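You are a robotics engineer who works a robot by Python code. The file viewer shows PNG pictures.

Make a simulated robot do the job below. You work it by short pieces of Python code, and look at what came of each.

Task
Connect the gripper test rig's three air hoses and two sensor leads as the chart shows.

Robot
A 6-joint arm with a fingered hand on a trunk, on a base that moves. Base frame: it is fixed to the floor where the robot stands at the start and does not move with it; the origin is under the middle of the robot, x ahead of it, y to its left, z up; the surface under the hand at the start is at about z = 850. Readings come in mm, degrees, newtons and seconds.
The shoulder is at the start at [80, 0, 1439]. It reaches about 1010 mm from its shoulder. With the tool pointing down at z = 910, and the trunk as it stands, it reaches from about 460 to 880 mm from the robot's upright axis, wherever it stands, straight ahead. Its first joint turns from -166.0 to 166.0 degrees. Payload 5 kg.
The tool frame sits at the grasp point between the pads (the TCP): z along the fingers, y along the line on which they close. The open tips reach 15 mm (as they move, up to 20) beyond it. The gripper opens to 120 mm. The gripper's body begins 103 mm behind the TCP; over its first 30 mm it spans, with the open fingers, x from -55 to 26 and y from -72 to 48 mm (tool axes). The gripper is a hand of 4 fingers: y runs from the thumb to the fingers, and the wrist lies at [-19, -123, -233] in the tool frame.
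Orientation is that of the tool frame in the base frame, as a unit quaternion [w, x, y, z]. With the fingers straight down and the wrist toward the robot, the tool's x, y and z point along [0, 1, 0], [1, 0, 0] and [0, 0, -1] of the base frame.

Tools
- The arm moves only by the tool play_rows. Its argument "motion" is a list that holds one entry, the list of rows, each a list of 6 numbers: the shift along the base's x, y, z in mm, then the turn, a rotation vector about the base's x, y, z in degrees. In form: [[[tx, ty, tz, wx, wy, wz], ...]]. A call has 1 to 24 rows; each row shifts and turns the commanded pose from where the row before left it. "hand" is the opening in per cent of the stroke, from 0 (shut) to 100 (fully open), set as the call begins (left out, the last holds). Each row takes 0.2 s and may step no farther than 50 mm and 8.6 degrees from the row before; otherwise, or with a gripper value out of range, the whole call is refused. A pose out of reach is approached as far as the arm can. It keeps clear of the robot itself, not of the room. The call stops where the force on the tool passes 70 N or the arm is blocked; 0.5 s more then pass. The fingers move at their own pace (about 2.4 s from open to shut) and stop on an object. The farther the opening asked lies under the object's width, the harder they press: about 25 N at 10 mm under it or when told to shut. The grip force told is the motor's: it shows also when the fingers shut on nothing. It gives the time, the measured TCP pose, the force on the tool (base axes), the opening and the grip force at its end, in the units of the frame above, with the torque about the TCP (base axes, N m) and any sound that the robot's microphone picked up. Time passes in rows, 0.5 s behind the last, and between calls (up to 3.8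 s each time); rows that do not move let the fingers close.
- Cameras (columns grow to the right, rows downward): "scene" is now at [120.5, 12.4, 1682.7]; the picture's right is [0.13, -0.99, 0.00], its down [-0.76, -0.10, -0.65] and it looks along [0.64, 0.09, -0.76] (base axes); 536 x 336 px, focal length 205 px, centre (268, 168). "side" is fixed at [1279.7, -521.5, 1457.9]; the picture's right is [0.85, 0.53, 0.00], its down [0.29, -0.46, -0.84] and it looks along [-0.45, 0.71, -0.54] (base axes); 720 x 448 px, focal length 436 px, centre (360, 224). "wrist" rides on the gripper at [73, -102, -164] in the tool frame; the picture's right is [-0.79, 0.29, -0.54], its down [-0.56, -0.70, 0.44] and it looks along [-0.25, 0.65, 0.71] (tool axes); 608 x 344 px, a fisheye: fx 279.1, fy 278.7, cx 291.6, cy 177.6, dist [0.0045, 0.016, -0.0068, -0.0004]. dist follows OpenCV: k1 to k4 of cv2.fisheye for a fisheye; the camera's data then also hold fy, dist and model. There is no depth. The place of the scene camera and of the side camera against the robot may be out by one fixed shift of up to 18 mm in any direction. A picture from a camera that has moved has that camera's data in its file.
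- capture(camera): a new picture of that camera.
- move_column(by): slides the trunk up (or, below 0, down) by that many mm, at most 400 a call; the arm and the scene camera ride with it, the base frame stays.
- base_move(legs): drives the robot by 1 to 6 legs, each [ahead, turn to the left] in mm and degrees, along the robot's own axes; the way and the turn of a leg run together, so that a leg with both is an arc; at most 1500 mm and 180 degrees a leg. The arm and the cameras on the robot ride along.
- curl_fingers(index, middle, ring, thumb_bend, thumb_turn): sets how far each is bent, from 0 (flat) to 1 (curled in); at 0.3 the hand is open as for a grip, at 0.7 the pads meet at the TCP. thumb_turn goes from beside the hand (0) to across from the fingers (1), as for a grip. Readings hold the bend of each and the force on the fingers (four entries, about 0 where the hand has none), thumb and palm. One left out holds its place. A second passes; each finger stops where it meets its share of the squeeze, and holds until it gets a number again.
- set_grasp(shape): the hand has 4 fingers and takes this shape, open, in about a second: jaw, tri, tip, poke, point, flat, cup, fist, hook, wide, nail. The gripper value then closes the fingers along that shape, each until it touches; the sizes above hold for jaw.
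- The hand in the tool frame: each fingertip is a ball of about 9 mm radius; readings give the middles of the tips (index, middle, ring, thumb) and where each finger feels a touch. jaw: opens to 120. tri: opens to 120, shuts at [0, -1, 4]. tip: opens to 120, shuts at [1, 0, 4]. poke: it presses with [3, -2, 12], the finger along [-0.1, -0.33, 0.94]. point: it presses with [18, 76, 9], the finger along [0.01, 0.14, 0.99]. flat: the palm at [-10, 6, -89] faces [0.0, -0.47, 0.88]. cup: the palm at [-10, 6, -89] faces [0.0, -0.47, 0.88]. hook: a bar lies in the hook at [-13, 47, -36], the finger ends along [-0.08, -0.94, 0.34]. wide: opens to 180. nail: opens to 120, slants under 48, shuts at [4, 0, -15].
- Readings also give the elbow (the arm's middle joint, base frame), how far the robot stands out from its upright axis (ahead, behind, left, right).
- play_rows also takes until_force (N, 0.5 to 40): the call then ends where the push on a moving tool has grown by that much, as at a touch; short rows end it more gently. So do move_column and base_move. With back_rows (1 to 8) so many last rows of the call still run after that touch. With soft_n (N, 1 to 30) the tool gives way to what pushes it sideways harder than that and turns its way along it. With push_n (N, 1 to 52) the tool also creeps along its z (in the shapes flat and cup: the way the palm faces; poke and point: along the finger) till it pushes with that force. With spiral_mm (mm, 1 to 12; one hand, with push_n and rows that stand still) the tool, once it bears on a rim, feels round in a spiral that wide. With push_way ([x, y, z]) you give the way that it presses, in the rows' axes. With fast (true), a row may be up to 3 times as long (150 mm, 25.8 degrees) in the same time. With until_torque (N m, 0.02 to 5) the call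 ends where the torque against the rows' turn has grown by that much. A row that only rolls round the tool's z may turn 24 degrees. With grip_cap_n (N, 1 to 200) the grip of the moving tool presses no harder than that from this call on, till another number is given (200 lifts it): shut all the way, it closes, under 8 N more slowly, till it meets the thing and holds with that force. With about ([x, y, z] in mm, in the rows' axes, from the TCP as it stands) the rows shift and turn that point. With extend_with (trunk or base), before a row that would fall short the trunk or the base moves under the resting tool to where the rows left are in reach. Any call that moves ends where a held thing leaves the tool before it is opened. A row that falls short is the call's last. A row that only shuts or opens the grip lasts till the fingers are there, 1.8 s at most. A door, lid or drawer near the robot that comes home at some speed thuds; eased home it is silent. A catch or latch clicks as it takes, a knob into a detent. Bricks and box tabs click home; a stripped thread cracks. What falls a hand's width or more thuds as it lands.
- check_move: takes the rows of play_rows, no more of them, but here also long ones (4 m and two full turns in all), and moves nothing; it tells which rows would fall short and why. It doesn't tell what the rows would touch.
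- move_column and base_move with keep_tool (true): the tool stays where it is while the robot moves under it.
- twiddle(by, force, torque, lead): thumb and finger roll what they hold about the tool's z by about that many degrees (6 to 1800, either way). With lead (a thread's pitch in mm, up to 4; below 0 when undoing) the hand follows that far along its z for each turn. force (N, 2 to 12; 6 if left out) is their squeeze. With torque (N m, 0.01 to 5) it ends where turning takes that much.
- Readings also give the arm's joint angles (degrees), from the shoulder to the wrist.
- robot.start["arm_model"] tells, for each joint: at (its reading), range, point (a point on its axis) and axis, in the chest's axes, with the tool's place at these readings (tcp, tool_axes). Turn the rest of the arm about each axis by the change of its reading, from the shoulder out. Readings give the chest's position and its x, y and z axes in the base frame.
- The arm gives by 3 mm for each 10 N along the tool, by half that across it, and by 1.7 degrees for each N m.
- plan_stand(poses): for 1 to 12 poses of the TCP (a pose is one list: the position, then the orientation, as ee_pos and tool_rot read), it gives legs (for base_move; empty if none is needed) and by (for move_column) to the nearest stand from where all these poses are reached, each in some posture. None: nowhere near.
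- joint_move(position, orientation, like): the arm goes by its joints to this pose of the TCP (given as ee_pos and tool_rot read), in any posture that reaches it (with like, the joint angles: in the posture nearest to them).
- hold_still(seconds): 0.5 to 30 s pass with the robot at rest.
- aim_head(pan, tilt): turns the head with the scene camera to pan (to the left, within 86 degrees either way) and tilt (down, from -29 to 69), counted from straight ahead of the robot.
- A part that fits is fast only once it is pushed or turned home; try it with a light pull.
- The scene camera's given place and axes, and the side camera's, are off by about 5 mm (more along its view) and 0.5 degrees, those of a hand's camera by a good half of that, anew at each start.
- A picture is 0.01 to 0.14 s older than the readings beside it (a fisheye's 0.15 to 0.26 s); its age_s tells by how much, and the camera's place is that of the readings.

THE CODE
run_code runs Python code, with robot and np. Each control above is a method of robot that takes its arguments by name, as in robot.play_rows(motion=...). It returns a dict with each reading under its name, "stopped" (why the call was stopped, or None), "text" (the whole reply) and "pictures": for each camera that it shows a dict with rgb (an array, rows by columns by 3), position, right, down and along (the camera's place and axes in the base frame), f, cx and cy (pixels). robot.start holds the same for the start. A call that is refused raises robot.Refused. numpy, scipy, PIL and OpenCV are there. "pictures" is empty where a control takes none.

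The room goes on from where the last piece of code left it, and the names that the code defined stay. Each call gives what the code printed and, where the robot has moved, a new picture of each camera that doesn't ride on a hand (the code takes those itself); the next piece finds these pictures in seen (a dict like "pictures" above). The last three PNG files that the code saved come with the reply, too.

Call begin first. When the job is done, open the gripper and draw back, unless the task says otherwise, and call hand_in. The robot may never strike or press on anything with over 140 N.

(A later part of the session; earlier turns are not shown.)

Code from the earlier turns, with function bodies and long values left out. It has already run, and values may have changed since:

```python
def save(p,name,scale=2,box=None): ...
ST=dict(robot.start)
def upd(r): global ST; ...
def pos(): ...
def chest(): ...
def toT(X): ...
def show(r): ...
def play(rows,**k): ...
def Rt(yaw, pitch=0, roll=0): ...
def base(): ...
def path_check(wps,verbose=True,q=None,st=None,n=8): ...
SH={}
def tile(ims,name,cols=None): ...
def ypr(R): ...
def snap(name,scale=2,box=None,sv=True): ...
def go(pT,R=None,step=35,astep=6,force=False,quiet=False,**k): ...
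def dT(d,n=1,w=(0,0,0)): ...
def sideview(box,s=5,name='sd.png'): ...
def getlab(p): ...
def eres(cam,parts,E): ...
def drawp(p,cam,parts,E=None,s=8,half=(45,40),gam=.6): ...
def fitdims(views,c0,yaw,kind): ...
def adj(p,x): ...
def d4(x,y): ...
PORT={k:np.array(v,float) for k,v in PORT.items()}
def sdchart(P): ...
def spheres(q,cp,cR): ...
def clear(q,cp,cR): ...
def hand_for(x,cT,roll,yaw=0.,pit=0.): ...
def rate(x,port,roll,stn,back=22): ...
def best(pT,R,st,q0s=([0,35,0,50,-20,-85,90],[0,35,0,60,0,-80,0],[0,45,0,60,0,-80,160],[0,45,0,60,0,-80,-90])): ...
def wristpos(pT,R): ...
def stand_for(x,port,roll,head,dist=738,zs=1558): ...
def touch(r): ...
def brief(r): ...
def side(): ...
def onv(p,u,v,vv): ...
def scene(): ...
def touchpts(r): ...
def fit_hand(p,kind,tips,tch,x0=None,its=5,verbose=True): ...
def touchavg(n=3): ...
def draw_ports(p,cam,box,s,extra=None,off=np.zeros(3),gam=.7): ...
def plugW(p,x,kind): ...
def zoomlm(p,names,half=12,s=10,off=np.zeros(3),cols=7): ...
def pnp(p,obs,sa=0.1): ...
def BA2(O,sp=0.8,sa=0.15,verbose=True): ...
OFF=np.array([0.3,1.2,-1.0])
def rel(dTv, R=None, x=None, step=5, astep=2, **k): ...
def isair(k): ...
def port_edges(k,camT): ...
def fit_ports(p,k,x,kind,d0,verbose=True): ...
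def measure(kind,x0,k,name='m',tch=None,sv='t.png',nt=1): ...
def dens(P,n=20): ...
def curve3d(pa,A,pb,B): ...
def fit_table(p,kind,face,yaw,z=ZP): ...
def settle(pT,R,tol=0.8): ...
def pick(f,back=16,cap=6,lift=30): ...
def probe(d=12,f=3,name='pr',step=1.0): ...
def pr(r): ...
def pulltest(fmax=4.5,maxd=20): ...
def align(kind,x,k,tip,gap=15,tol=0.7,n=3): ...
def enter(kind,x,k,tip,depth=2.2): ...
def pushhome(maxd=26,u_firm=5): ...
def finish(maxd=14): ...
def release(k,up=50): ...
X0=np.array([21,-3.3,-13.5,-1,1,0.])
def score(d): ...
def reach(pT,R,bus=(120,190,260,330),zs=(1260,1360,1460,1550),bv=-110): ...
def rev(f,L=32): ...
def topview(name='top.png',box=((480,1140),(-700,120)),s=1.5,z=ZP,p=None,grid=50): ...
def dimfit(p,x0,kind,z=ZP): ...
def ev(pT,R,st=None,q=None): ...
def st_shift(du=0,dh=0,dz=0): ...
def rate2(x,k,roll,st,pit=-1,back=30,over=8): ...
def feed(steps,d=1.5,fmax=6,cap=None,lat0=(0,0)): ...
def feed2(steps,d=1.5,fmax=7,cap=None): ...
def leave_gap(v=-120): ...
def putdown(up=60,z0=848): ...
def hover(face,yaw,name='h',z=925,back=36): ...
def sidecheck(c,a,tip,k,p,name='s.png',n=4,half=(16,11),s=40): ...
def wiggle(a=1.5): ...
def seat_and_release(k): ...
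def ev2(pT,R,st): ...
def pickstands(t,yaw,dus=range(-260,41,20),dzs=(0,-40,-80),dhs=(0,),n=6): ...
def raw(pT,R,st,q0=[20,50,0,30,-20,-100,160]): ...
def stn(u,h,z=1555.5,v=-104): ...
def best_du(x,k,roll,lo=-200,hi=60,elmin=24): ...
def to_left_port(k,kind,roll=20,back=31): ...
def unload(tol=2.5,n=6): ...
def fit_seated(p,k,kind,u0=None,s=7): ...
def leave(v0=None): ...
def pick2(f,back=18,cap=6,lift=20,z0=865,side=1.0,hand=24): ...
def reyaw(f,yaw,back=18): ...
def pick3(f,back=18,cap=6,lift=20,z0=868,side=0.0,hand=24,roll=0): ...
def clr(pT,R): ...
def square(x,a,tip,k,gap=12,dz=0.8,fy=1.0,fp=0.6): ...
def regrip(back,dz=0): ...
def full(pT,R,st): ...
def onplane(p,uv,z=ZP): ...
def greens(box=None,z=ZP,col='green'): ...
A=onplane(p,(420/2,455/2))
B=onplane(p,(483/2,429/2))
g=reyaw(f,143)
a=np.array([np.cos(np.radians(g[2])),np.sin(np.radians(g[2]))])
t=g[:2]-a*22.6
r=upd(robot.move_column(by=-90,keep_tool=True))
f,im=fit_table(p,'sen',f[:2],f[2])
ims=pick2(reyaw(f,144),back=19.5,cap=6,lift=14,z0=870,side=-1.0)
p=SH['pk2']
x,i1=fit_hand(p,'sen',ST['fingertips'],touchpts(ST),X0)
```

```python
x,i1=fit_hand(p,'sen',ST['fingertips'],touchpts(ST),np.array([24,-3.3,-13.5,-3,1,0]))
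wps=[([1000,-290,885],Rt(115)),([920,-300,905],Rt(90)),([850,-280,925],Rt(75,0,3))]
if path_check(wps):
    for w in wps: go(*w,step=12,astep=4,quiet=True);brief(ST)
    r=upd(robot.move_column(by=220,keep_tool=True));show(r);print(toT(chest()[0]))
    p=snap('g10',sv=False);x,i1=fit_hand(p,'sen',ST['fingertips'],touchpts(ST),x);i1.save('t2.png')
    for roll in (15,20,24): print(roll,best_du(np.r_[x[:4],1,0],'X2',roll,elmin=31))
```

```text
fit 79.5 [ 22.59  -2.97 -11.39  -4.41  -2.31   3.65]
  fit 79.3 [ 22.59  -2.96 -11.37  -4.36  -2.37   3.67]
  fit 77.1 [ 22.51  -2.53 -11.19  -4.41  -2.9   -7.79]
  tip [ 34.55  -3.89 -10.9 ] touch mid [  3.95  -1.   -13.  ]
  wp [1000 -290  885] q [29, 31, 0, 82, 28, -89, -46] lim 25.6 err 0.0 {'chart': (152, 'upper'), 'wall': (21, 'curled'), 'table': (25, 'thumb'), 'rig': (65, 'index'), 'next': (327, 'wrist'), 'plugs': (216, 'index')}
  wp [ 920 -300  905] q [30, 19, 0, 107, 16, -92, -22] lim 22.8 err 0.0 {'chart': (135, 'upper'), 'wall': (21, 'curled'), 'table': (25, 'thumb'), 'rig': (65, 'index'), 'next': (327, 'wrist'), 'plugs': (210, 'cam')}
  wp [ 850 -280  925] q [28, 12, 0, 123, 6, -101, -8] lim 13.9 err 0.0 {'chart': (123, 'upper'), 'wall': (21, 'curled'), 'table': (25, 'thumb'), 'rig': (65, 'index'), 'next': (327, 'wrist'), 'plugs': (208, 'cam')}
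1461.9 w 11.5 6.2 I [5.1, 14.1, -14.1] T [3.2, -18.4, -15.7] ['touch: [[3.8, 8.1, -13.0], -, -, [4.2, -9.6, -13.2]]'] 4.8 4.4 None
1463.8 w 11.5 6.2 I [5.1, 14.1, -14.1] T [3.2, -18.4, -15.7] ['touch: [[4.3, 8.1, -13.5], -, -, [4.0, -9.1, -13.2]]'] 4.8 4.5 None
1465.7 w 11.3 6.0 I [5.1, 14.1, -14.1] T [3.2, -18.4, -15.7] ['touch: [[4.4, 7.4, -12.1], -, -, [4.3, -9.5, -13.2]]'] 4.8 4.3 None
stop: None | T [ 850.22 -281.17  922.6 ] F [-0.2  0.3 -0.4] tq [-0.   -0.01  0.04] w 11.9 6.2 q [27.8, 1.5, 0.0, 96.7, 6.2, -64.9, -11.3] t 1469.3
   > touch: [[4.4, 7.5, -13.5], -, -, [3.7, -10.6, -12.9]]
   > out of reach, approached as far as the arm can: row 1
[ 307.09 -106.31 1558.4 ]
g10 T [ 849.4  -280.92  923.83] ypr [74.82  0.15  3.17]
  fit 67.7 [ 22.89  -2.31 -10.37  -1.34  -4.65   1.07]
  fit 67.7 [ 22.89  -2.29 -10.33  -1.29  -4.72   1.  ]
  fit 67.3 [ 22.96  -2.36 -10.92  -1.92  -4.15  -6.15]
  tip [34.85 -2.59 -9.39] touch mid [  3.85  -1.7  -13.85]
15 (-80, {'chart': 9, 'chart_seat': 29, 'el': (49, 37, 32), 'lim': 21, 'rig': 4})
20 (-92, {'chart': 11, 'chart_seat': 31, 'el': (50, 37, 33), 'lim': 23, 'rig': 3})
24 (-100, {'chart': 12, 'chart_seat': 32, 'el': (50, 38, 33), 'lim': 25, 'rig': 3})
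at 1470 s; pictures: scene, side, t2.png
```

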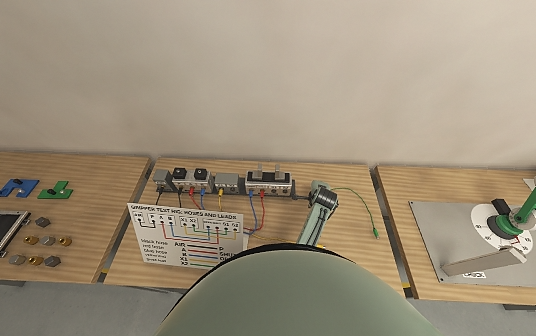

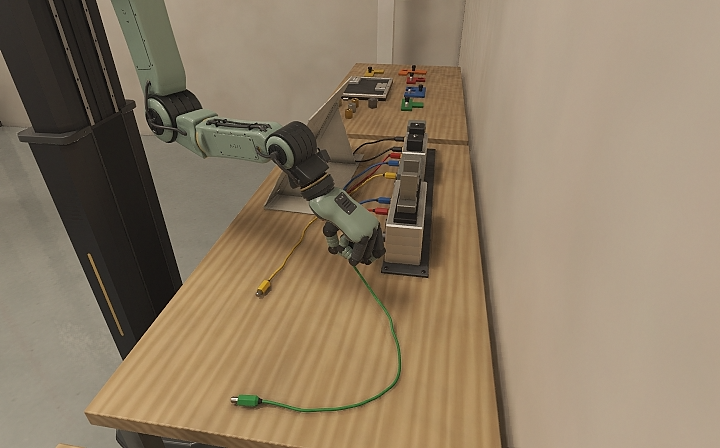

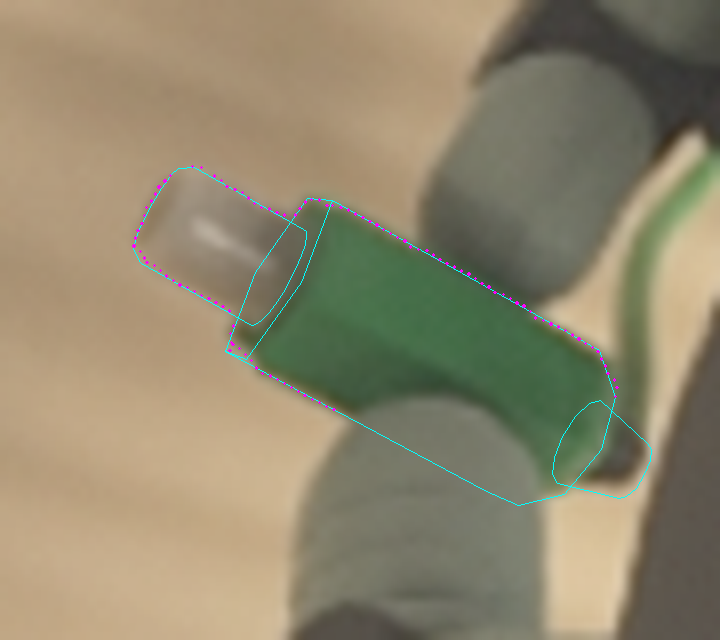

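```python
r=upd(robot.base_move(legs=[[-90,0]],keep_tool=True));show(r);print(base(),rate2(np.r_[x[:4],1,0],'X2',20,st_shift(0)))
go([822,-200,940],Rt(65,0,5),step=11,astep=4,quiet=True);brief(ST)
pT,R=to_left_port('X2','sen');p=SH['above'];x,i1=fit_hand(p,'sen',ST['fingertips'],touchpts(ST),x);i1.save('t2.png')
```

```text
stop: None | T [ 849.94 -281.59  923.1 ] F [-0.48  0.41  0.1 ] tq [0.04 0.02 0.02] w 11.3 5.5 q [22.8, 13.2, 0.0, 82.0, 3.2, -61.6, -5.9] t 1472.3
   > touch: [[3.7, 7.8, -13.0], -, -, [3.0, -10.4, -12.7]]
[ 217.61 -108.32    2.5 ] {'chart': 11, 'chart_seat': 31, 'el': (50, 38, 33), 'lim': 23, 'rig': 3}
1474.4 w 11.3 6.0 I [5.3, 13.7, -15.3] T [4.5, -17.9, -15.7] ['touch: [[3.6, 6.6, -12.7], -, -, [3.2, -10.9, -13.1]]'] 4.7 4.2 None
  wp [ 828 -135  950] q [1, 10, 0, 91, -19, -80, 41] lim 35.1 err 0.0 {'chart': (68, 'fore'), 'wall': (239, 'index'), 'table': (103, 'index'), 'rig': (26, 'index'), 'next': (494, 'curled'), 'plugs': (92, 'thumb')}
  wp [842 -85 975] q [-3, 19, 0, 85, -17, -99, 78] lim 16.3 err 0.0 {'chart': (63, 'fore'), 'wall': (214, 'cam'), 'table': (103, 'index'), 'rig': (26, 'index'), 'next': (494, 'curled'), 'plugs': (84, 'thumb')}
  wp [847  40 970] q [-17, 25, 0, 76, -18, -102, 107] lim 12.7 err 0.0 {'chart': (40, 'fore'), 'wall': (201, 'cam'), 'table': (103, 'index'), 'rig': (26, 'index'), 'next': (494, 'curled'), 'plugs': (57, 'index')}
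  wp [843. 101. 948.] q [-22, 31, 0, 62, -15, -100, 113] lim 12.7 err 0.0 {'chart': (37, 'fore'), 'wall': (191, 'cam'), 'table': (101, 'index'), 'rig': (26, 'index'), 'next': (494, 'curled'), 'plugs': (48, 'index')}
  wp [844. 101. 896.] q [-22, 32, 0, 51, -15, -91, 116] lim 12.7 err 0.0 {'chart': (9, 'fore'), 'wall': (190, 'cam'), 'table': (49, 'index'), 'rig': (26, 'index'), 'next': (494, 'curled'), 'plugs': (6, 'index')}
True
1475.9 w 11.8 5.5 I [5.3, 13.7, -15.3] T [2.3, -17.9, -17.3] ['touch: [[4.0, 6.6, -13.4], -, -, [3.5, -9.9, -14.1]]'] 4.4 4.0 None
1478.5 w 10.9 6.2 I [5.2, 12.9, -15.6] T [2.7, -18.0, -16.7] ['touch: [[4.1, 6.9, -13.0], -, -, [3.6, -11.1, -12.7]]'] 4.8 4.6 None
1481.5 w 10.6 5.7 I [5.2, 12.9, -15.6] T [3.7, -17.6, -15.9] ['touch: [[4.6, 6.7, -13.2], -, -, [3.7, -10.8, -13.2]]'] 5.1 5.0 None
1483.1 w 10.5 5.8 I [5.2, 12.9, -15.6] T [3.7, -17.6, -15.9] ['touch: [[5.1, 6.7, -13.3], -, -, [3.5, -10.0, -12.4]]'] 5.3 4.9 None
above T [842.98  98.8  947.51] ypr [-0.71 -0.11 19.81]
  fit 83.0 [23.43 -2.67 -9.98 -1.11 -2.67 -7.46]
  fit 80.5 [ 23.83  -3.15 -10.39   1.35  -5.02   1.06]
  fit 80.5 [ 23.83  -3.18 -10.43   1.28  -4.93   1.07]
  tip [35.42 -2.9  -9.42] touch mid [  3.5   -1.45 -12.9 ]
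at 1484 s; pictures: scene, side, above.png, sd.png, t2.png
```

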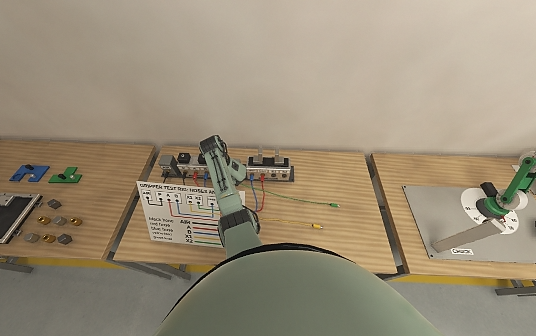

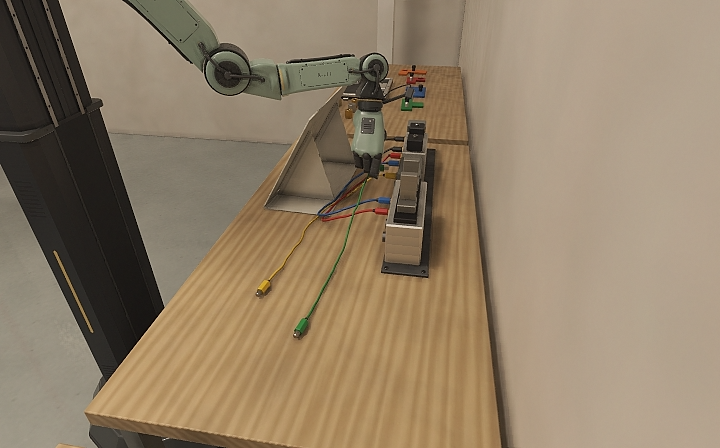

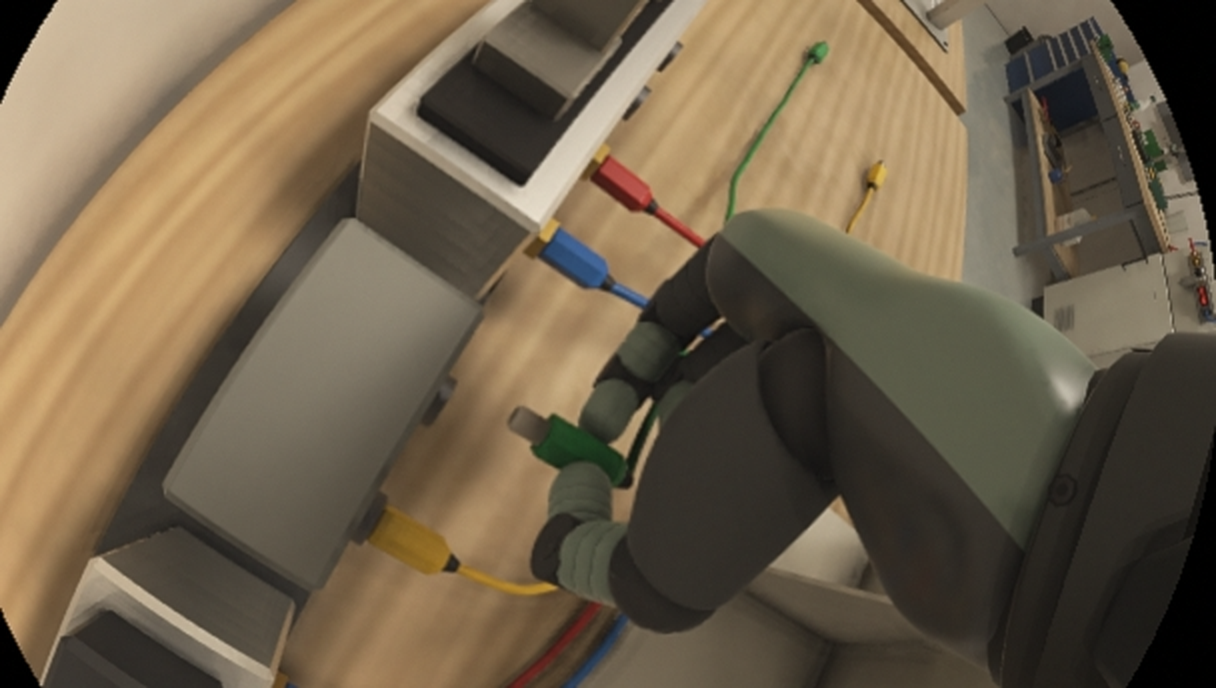

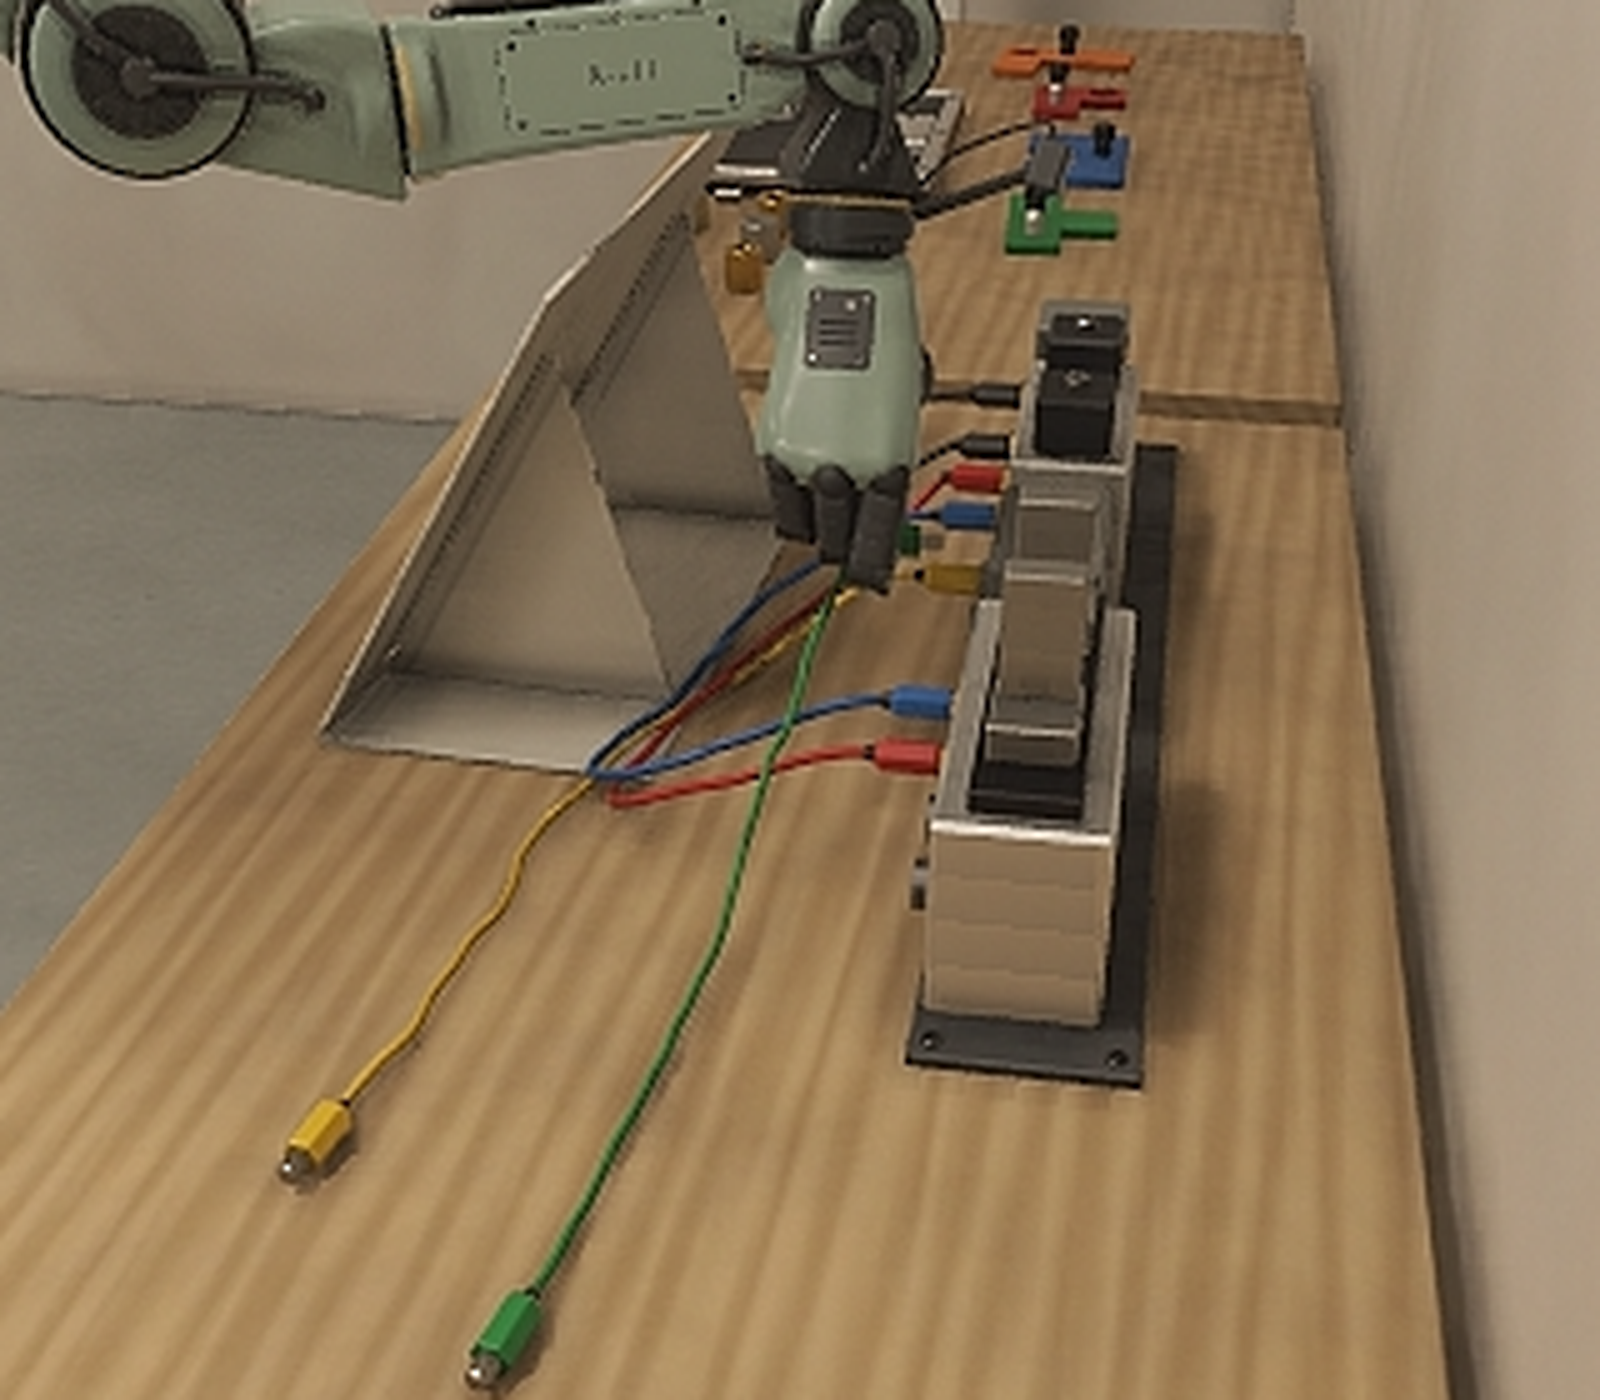

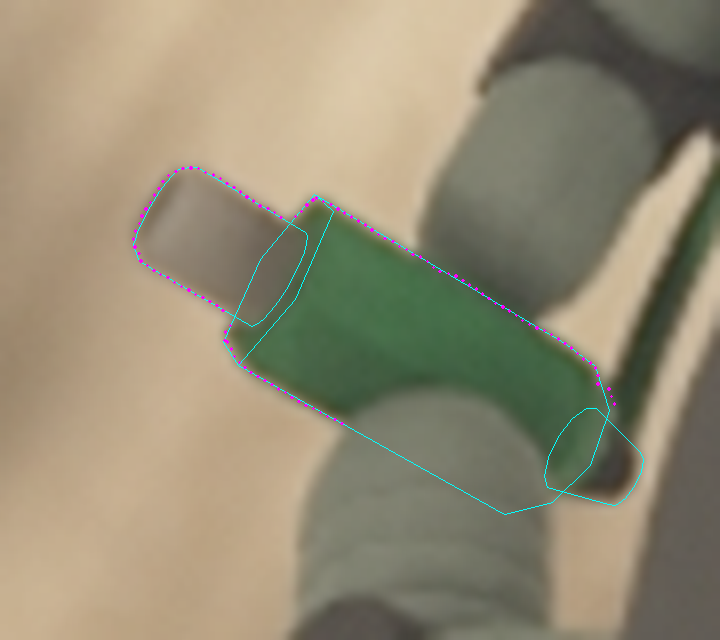

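```python
pT,R=hand_for(np.r_[x[:4],-1,0],PORT['X2']-OFF-[24,0,0],18.5,pit=0);print(pT,ypr(R))
if path_check([(pT,R)]):
    go(pT,R,step=6,until_force=6)
    x,c,a,tip=measure('sen',x,'X2','x1',nt=2);sidecheck(c,a,tip,'X2',SH['x1'],half=(14,14),s=34)
```

```text
[849.95 100.63 899.28] [-1.17 -0.63 18.52]
  wp [850. 101. 899.] q [-23, 33, 0, 49, -17, -91, 117] lim 15.8 err 0.0 {'chart': (12, 'fore'), 'wall': (186, 'cam'), 'table': (53, 'index'), 'rig': (30, 'index'), 'next': (652, 'upper'), 'plugs': (10, 'index')}
stop: None | T [849.9  100.62 899.6 ] F [ 0.65 -0.27  0.  ] tq [ 0.01  0.01 -0.01] w 10.7 6.0 q [-22.6, 33.2, 0.0, 49.7, -16.4, -90.6, 117.2] t 1486.0
   > touch: [[3.2, 6.2, -12.8], -, -, [4.3, -10.7, -13.1]]
   > joints allow a turn about the tool's z of: [20.0, -180.0]
x1 T [850.02 101.88 899.88] ypr [-0.96 -0.54 18.85]
  fit 62.1 [ 23.04  -3.13 -10.3   -3.42  -0.42  -7.48]
  fit 59.8 [ 23.38  -4.   -11.16  -2.35  -1.18   1.8 ]
  fit 59.5 [ 22.24  -0.2   -5.47  11.24 -20.19   1.5 ]
  tip [ 35.01  -3.84 -10.21] touch mid [  3.7   -1.67 -13.15]
  port reg d [ 0.67  1.46 -1.36] prior [ 0.19  0.59 -1.14] n 16
axis yaw,pitch-up [2.24 1.21] TIP-PORT [-11.94   2.34   0.91]
at 1488 s; pictures: scene, side, t.png, s.png
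```

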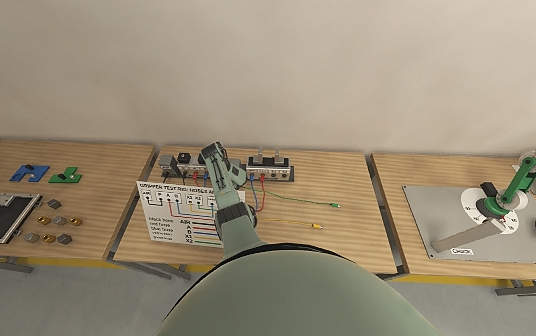

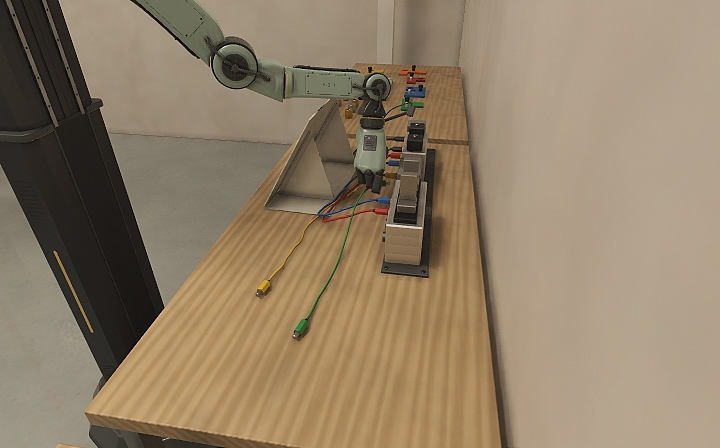

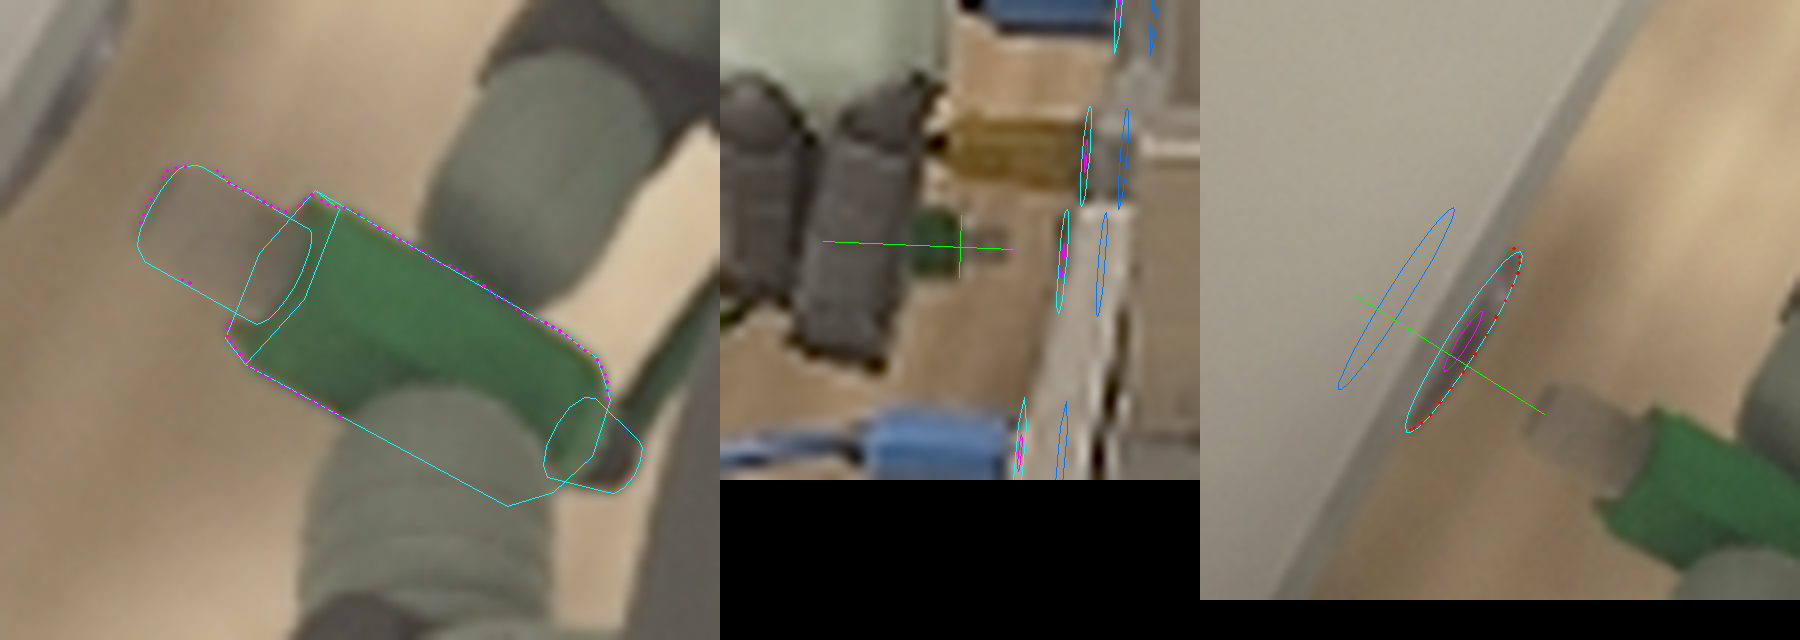

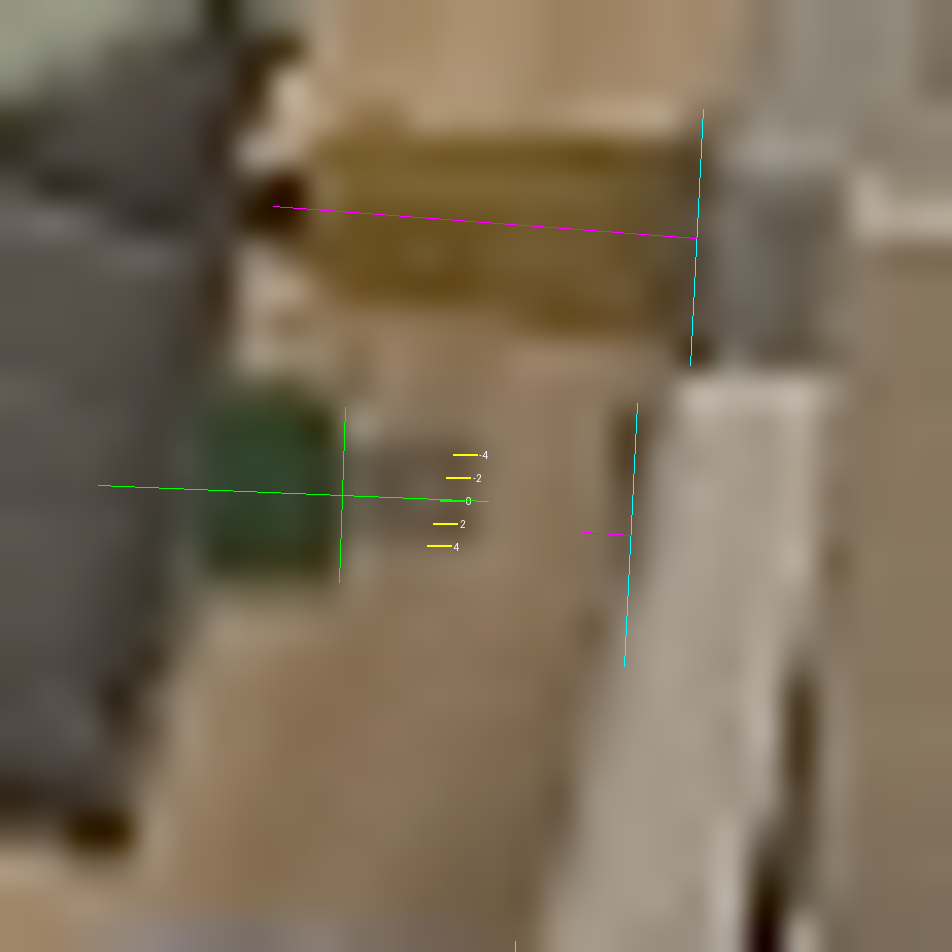

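```python
square(x,a,tip,'X2',gap=6,dz=-0.3,fy=0.8,fp=0.0)
x,c,a,tip=measure('sen',x,'X2','x2',nt=2);sidecheck(c,a,tip,'X2',SH['x2'],half=(14,14),s=34)
```

```text
u 856.3 F [-0.29 -0.12 -0.05] w 10.6 5.7 ff [5.1, 0.0, 0.1, 0.0, 5.0, 0.0] ['touch: [[3.8, 7.3, -13.5], -, -, [3.8, -10.2, -13.3]]']
x2 T [856.01  99.39 896.84] ypr [-3.19 -0.54 18.76]
  fit 62.3 [ 22.41  -4.16 -10.22  -5.82  -1.97  -6.17]
  fit 61.9 [ 22.42  -4.19 -10.25  -5.83  -1.96  -6.12]
  fit 61.8 [22.6  -4.08 -9.63 -2.35 -6.16  3.94]
  tip [34.34 -5.38 -9.81] touch mid [  3.68  -1.78 -13.02]
  port reg d [ 1.23  1.   -0.83] prior [ 0.46  0.7  -0.62] n 10
axis yaw,pitch-up [2.78 0.52] TIP-PORT [-6.01 -0.32 -1.49]
at 1491 s; pictures: scene, side, t.png, s.png
```

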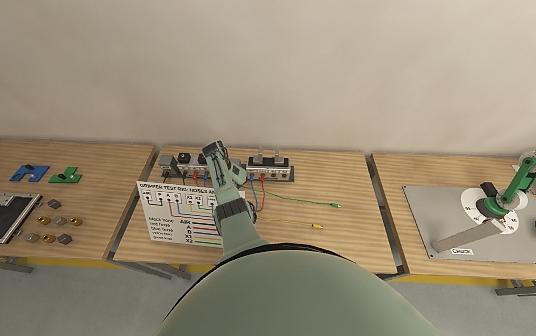

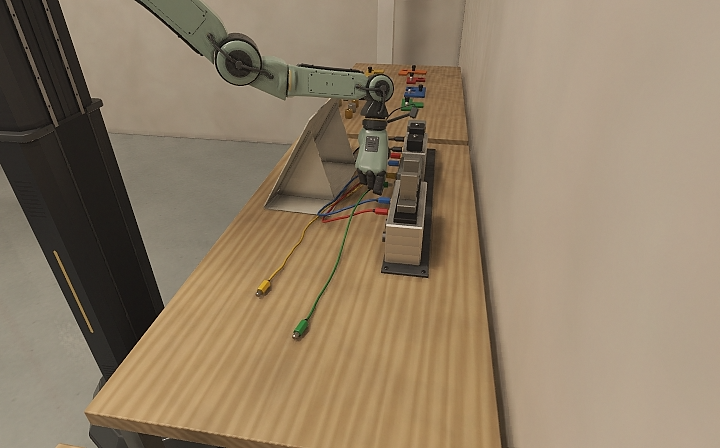

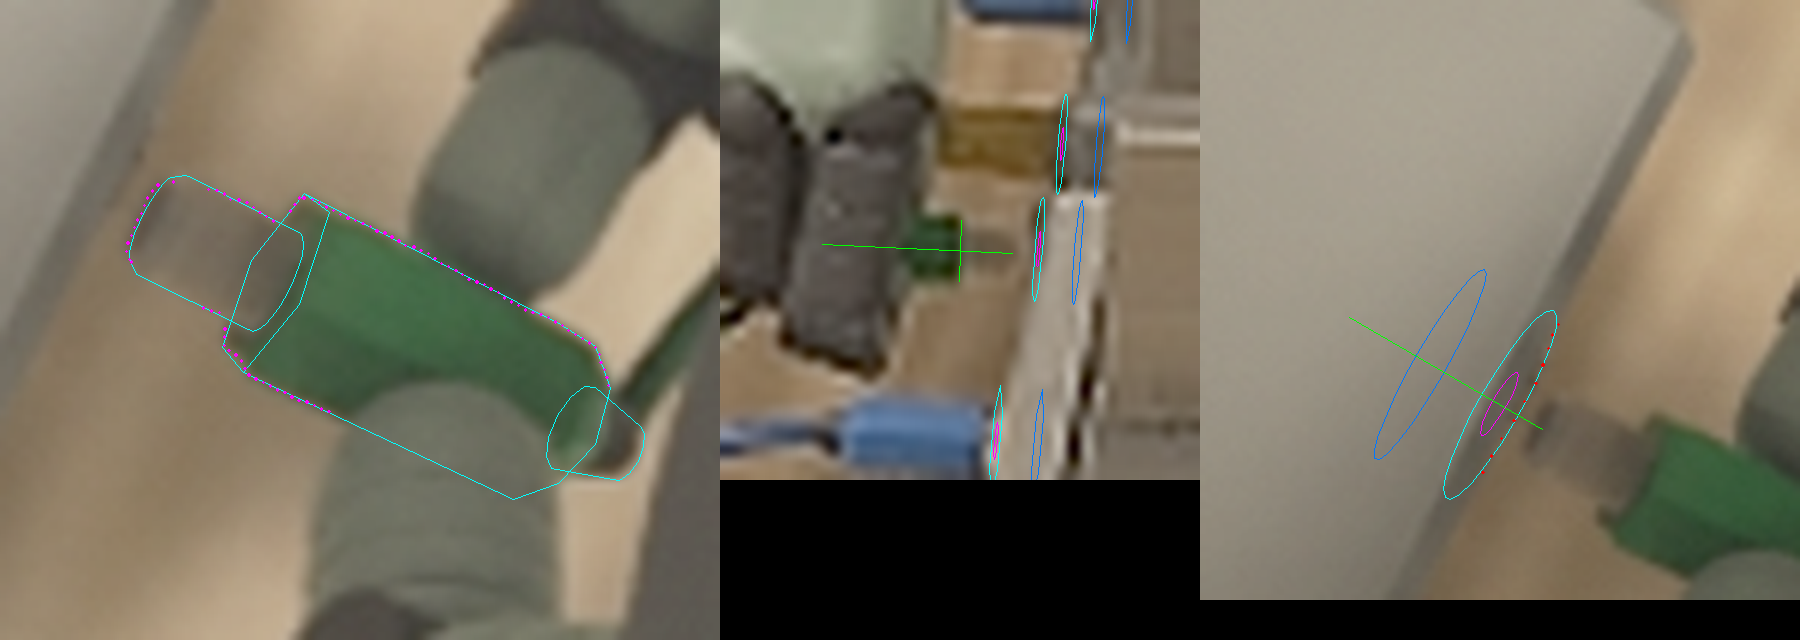

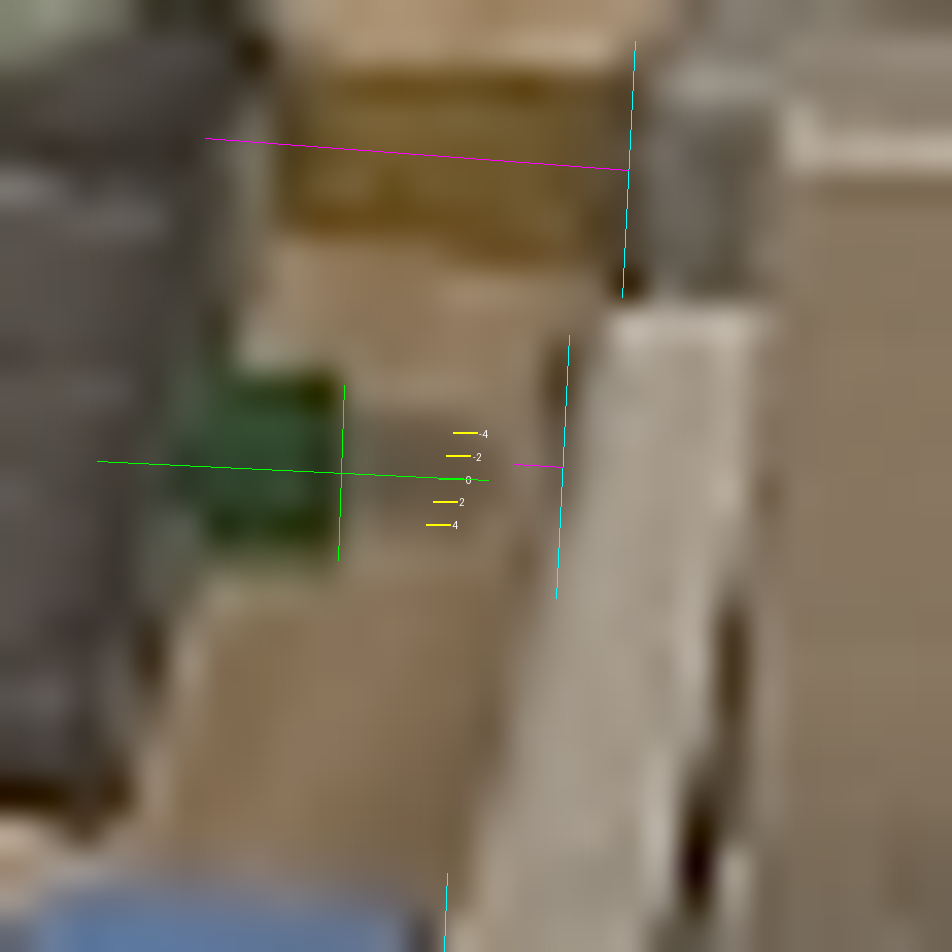

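```python
e=PORT['X2']+[0,0,-0.3]-tip
r=play(dT([e[0]-3,e[1],e[2]],3)+dT([3+2,0,0],5)+[[0]*6]*2);pr(r)
r=feed2(4,d=1.2,fmax=3.8,cap=8)
x,c,a,tip=measure('sen',x,'X2','x3',nt=1,sv='t2.png');sidecheck(c,a,tip,'X2',SH['x3'],half=(14,14),s=34);print('pinch - port',c-a*(x[0]-3.5)-PORT['X2'])
```

```text
u 863.8 F [-1.17  0.04  0.73] w 10.5 6.2 ff [6.1, 0.1, 0.0, 0.0, 5.9, 0.0] ['touch: [[2.1, 7.0, -9.1], -, -, [2.3, -10.7, -11.1]]']
u 864.0 F [-1.77 -0.51  0.78] w 9.3 7.5 ff [7.8, 0.0, 0.0, 0.0, 7.4, 0.1] ['touch: [[1.3, 5.6, -9.6], -, -, [2.8, -8.9, -10.6]]']
u 865.4 F [-2.72 -0.3   0.77] w 9.2 8.1 ff [7.4, 0.1, 0.0, 0.1, 7.0, 0.1] ['touch: [[1.8, 6.1, -8.3], -, -, [1.4, -8.5, -9.1]]']
u 866.6 F [-3.96 -0.6   0.28] w 9.2 8.0 ff [7.4, 0.0, 0.0, 0.0, 7.1, 0.0] ['touch: [[2.1, 6.6, -8.7], -, -, [1.7, -9.0, -10.3]]']
x3 T [866.49  99.47 899.26] ypr [-3.19 -0.53 18.76]
  fit 56.7 [20.89 -2.88 -8.84 -3.73  0.3  -2.21]
  fit 56.5 [20.94 -3.01 -9.2  -4.25  1.08 -3.4 ]
  fit 56.4 [20.94 -2.84 -8.78 -3.59  0.01 -2.26]
  tip [32.87 -3.66 -8.9 ] touch mid [ 1.57 -1.5  -9.6 ]
  few port edges
  port reg d [ 0.42  1.32 -0.88] prior [ 0.42  1.32 -0.88] n 0
axis yaw,pitch-up [0.08 1.98] TIP-PORT [ 2.12 -1.18 -0.56]
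pinch - port [-27.25  -1.22  -1.57]
at 1497 s; pictures: scene, side, t.png, t2.png, s.png
```

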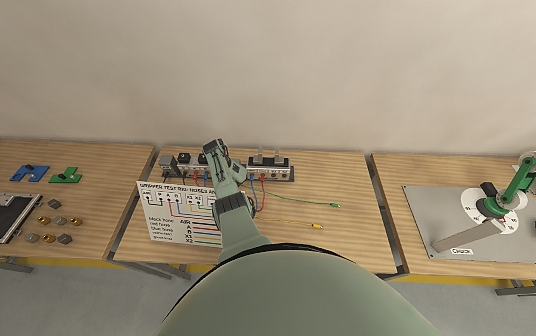

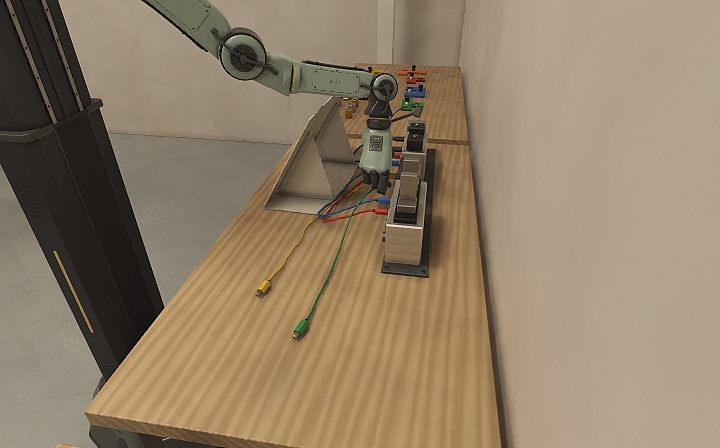

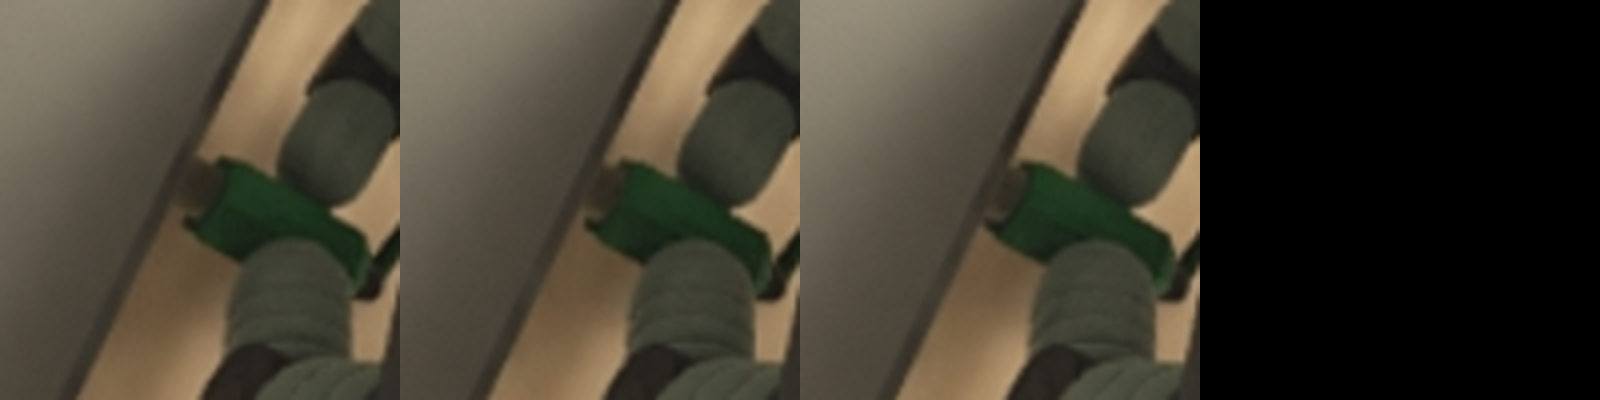

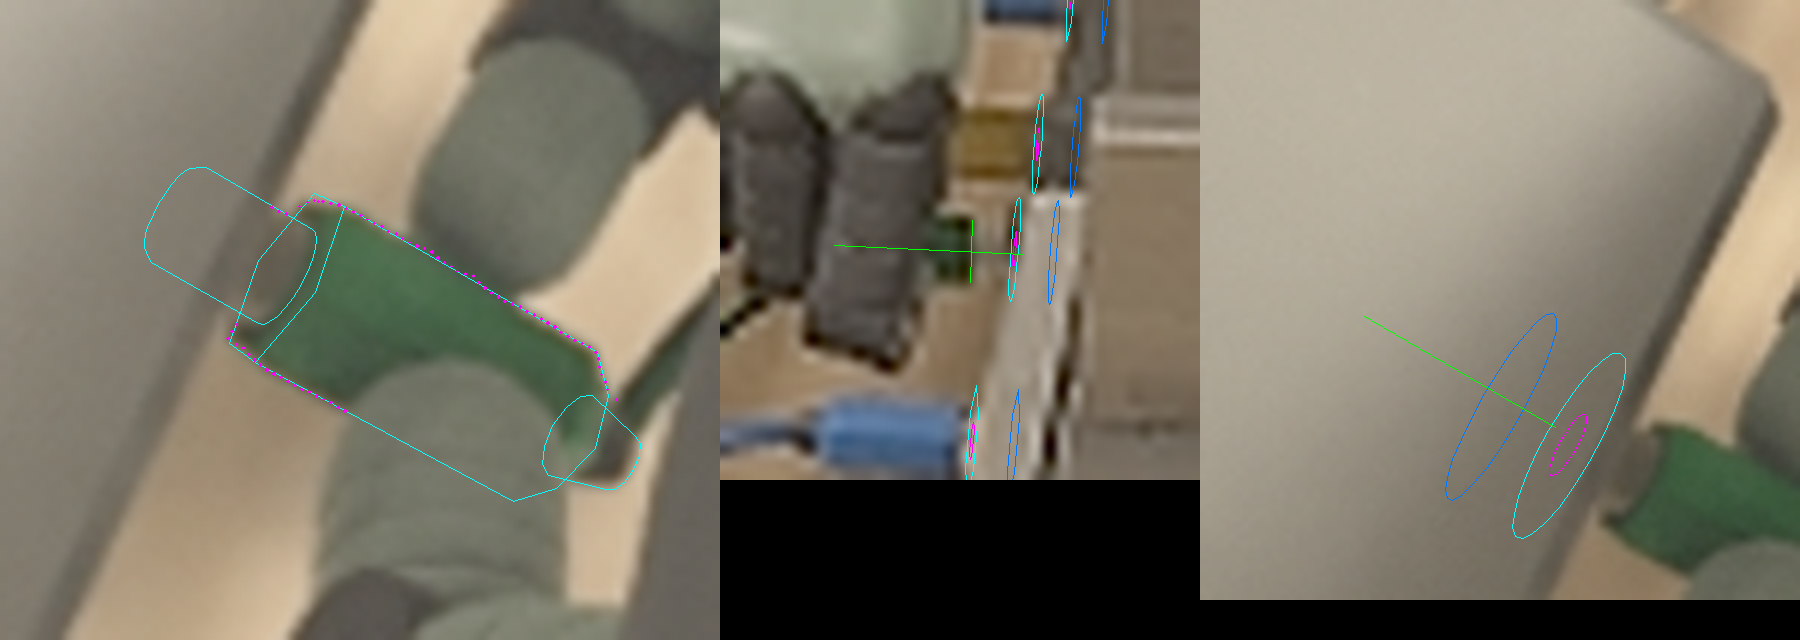

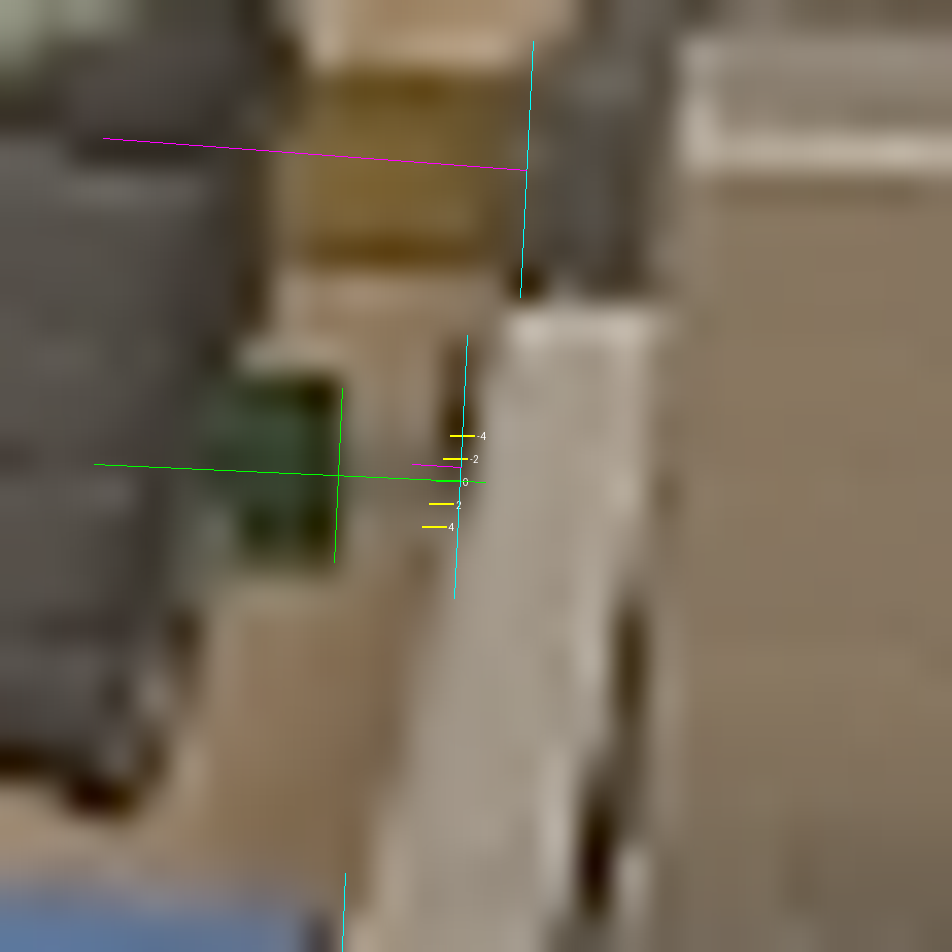

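```python
r=play([[0]*6]*3,hand=0,grip_cap_n=17);pr(r)
r=feed2(9,d=1.5,fmax=11.8)
p=snap('x4',sv=False);p['ee']=pos();xs,im=fit_seated(p,'X2','sen',u0=-4);im.save('t2.png');sideview((360,160,420,210),14)
```

```text
u 866.8 F [-4.2  -0.51  0.55] w 7.9 16.5 ff [15.4, 0.0, 0.0, 0.0, 14.9, 0.0] ['touch: [[1.0, 6.3, -8.3], -, -, [-0.4, -8.9, -9.3]]']
u 867.3 F [-3.68 -0.96  0.46] w 7.8 16.9 ff [15.0, 0.0, 0.0, 0.0, 14.6, 0.1] ['touch: [[0.8, 5.6, -8.1], -, -, [-0.4, -8.9, -9.1]]']
u 868.3 F [-5.64 -0.93  0.59] w 7.8 16.7 ff [15.0, 0.1, 0.0, 0.0, 14.7, 0.1] ['touch: [[1.0, 6.5, -7.8], -, -, [-0.3, -8.7, -9.0]]']
u 869.1 F [-8.18 -0.92  0.48] w 7.6 17.4 ff [15.4, 0.1, 0.0, 0.0, 15.2, 0.0] ['touch: [[1.2, 7.0, -9.3], -, -, [0.5, -8.9, -10.5]]']
u 870.2 F [-8.84  0.26  1.02] w 7.6 16.7 ff [15.8, 0.0, 0.0, 0.0, 17.3, 0.0] ['touch: [[1.6, 5.8, -8.8], -, -, [1.2, -9.5, -10.2]]']
u 870.8 F [-10.51   0.39   1.46] w 7.5 17.1 ff [15.6, 0.0, 0.0, 0.0, 17.0, 0.1] ['touch: [[1.7, 5.7, -9.2], -, -, [1.8, -8.8, -10.3]]']
u 871.0 F [-12.57  -0.26   1.14] w 7.5 17.0 ff [15.2, 0.0, 0.1, 0.0, 16.6, 0.0] ['touch: [[2.2, 6.3, -9.1], -, -, [0.7, -8.8, -10.6]]']
x4 T [871.05  98.86 900.34] ypr [-3.3  -0.39 18.75]
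X2 face-port u -6.0 dv -1.7 yaw 0.5 roll 14 score 32
at 1505 s; pictures: scene, side, t.png, t2.png, sd.png
```

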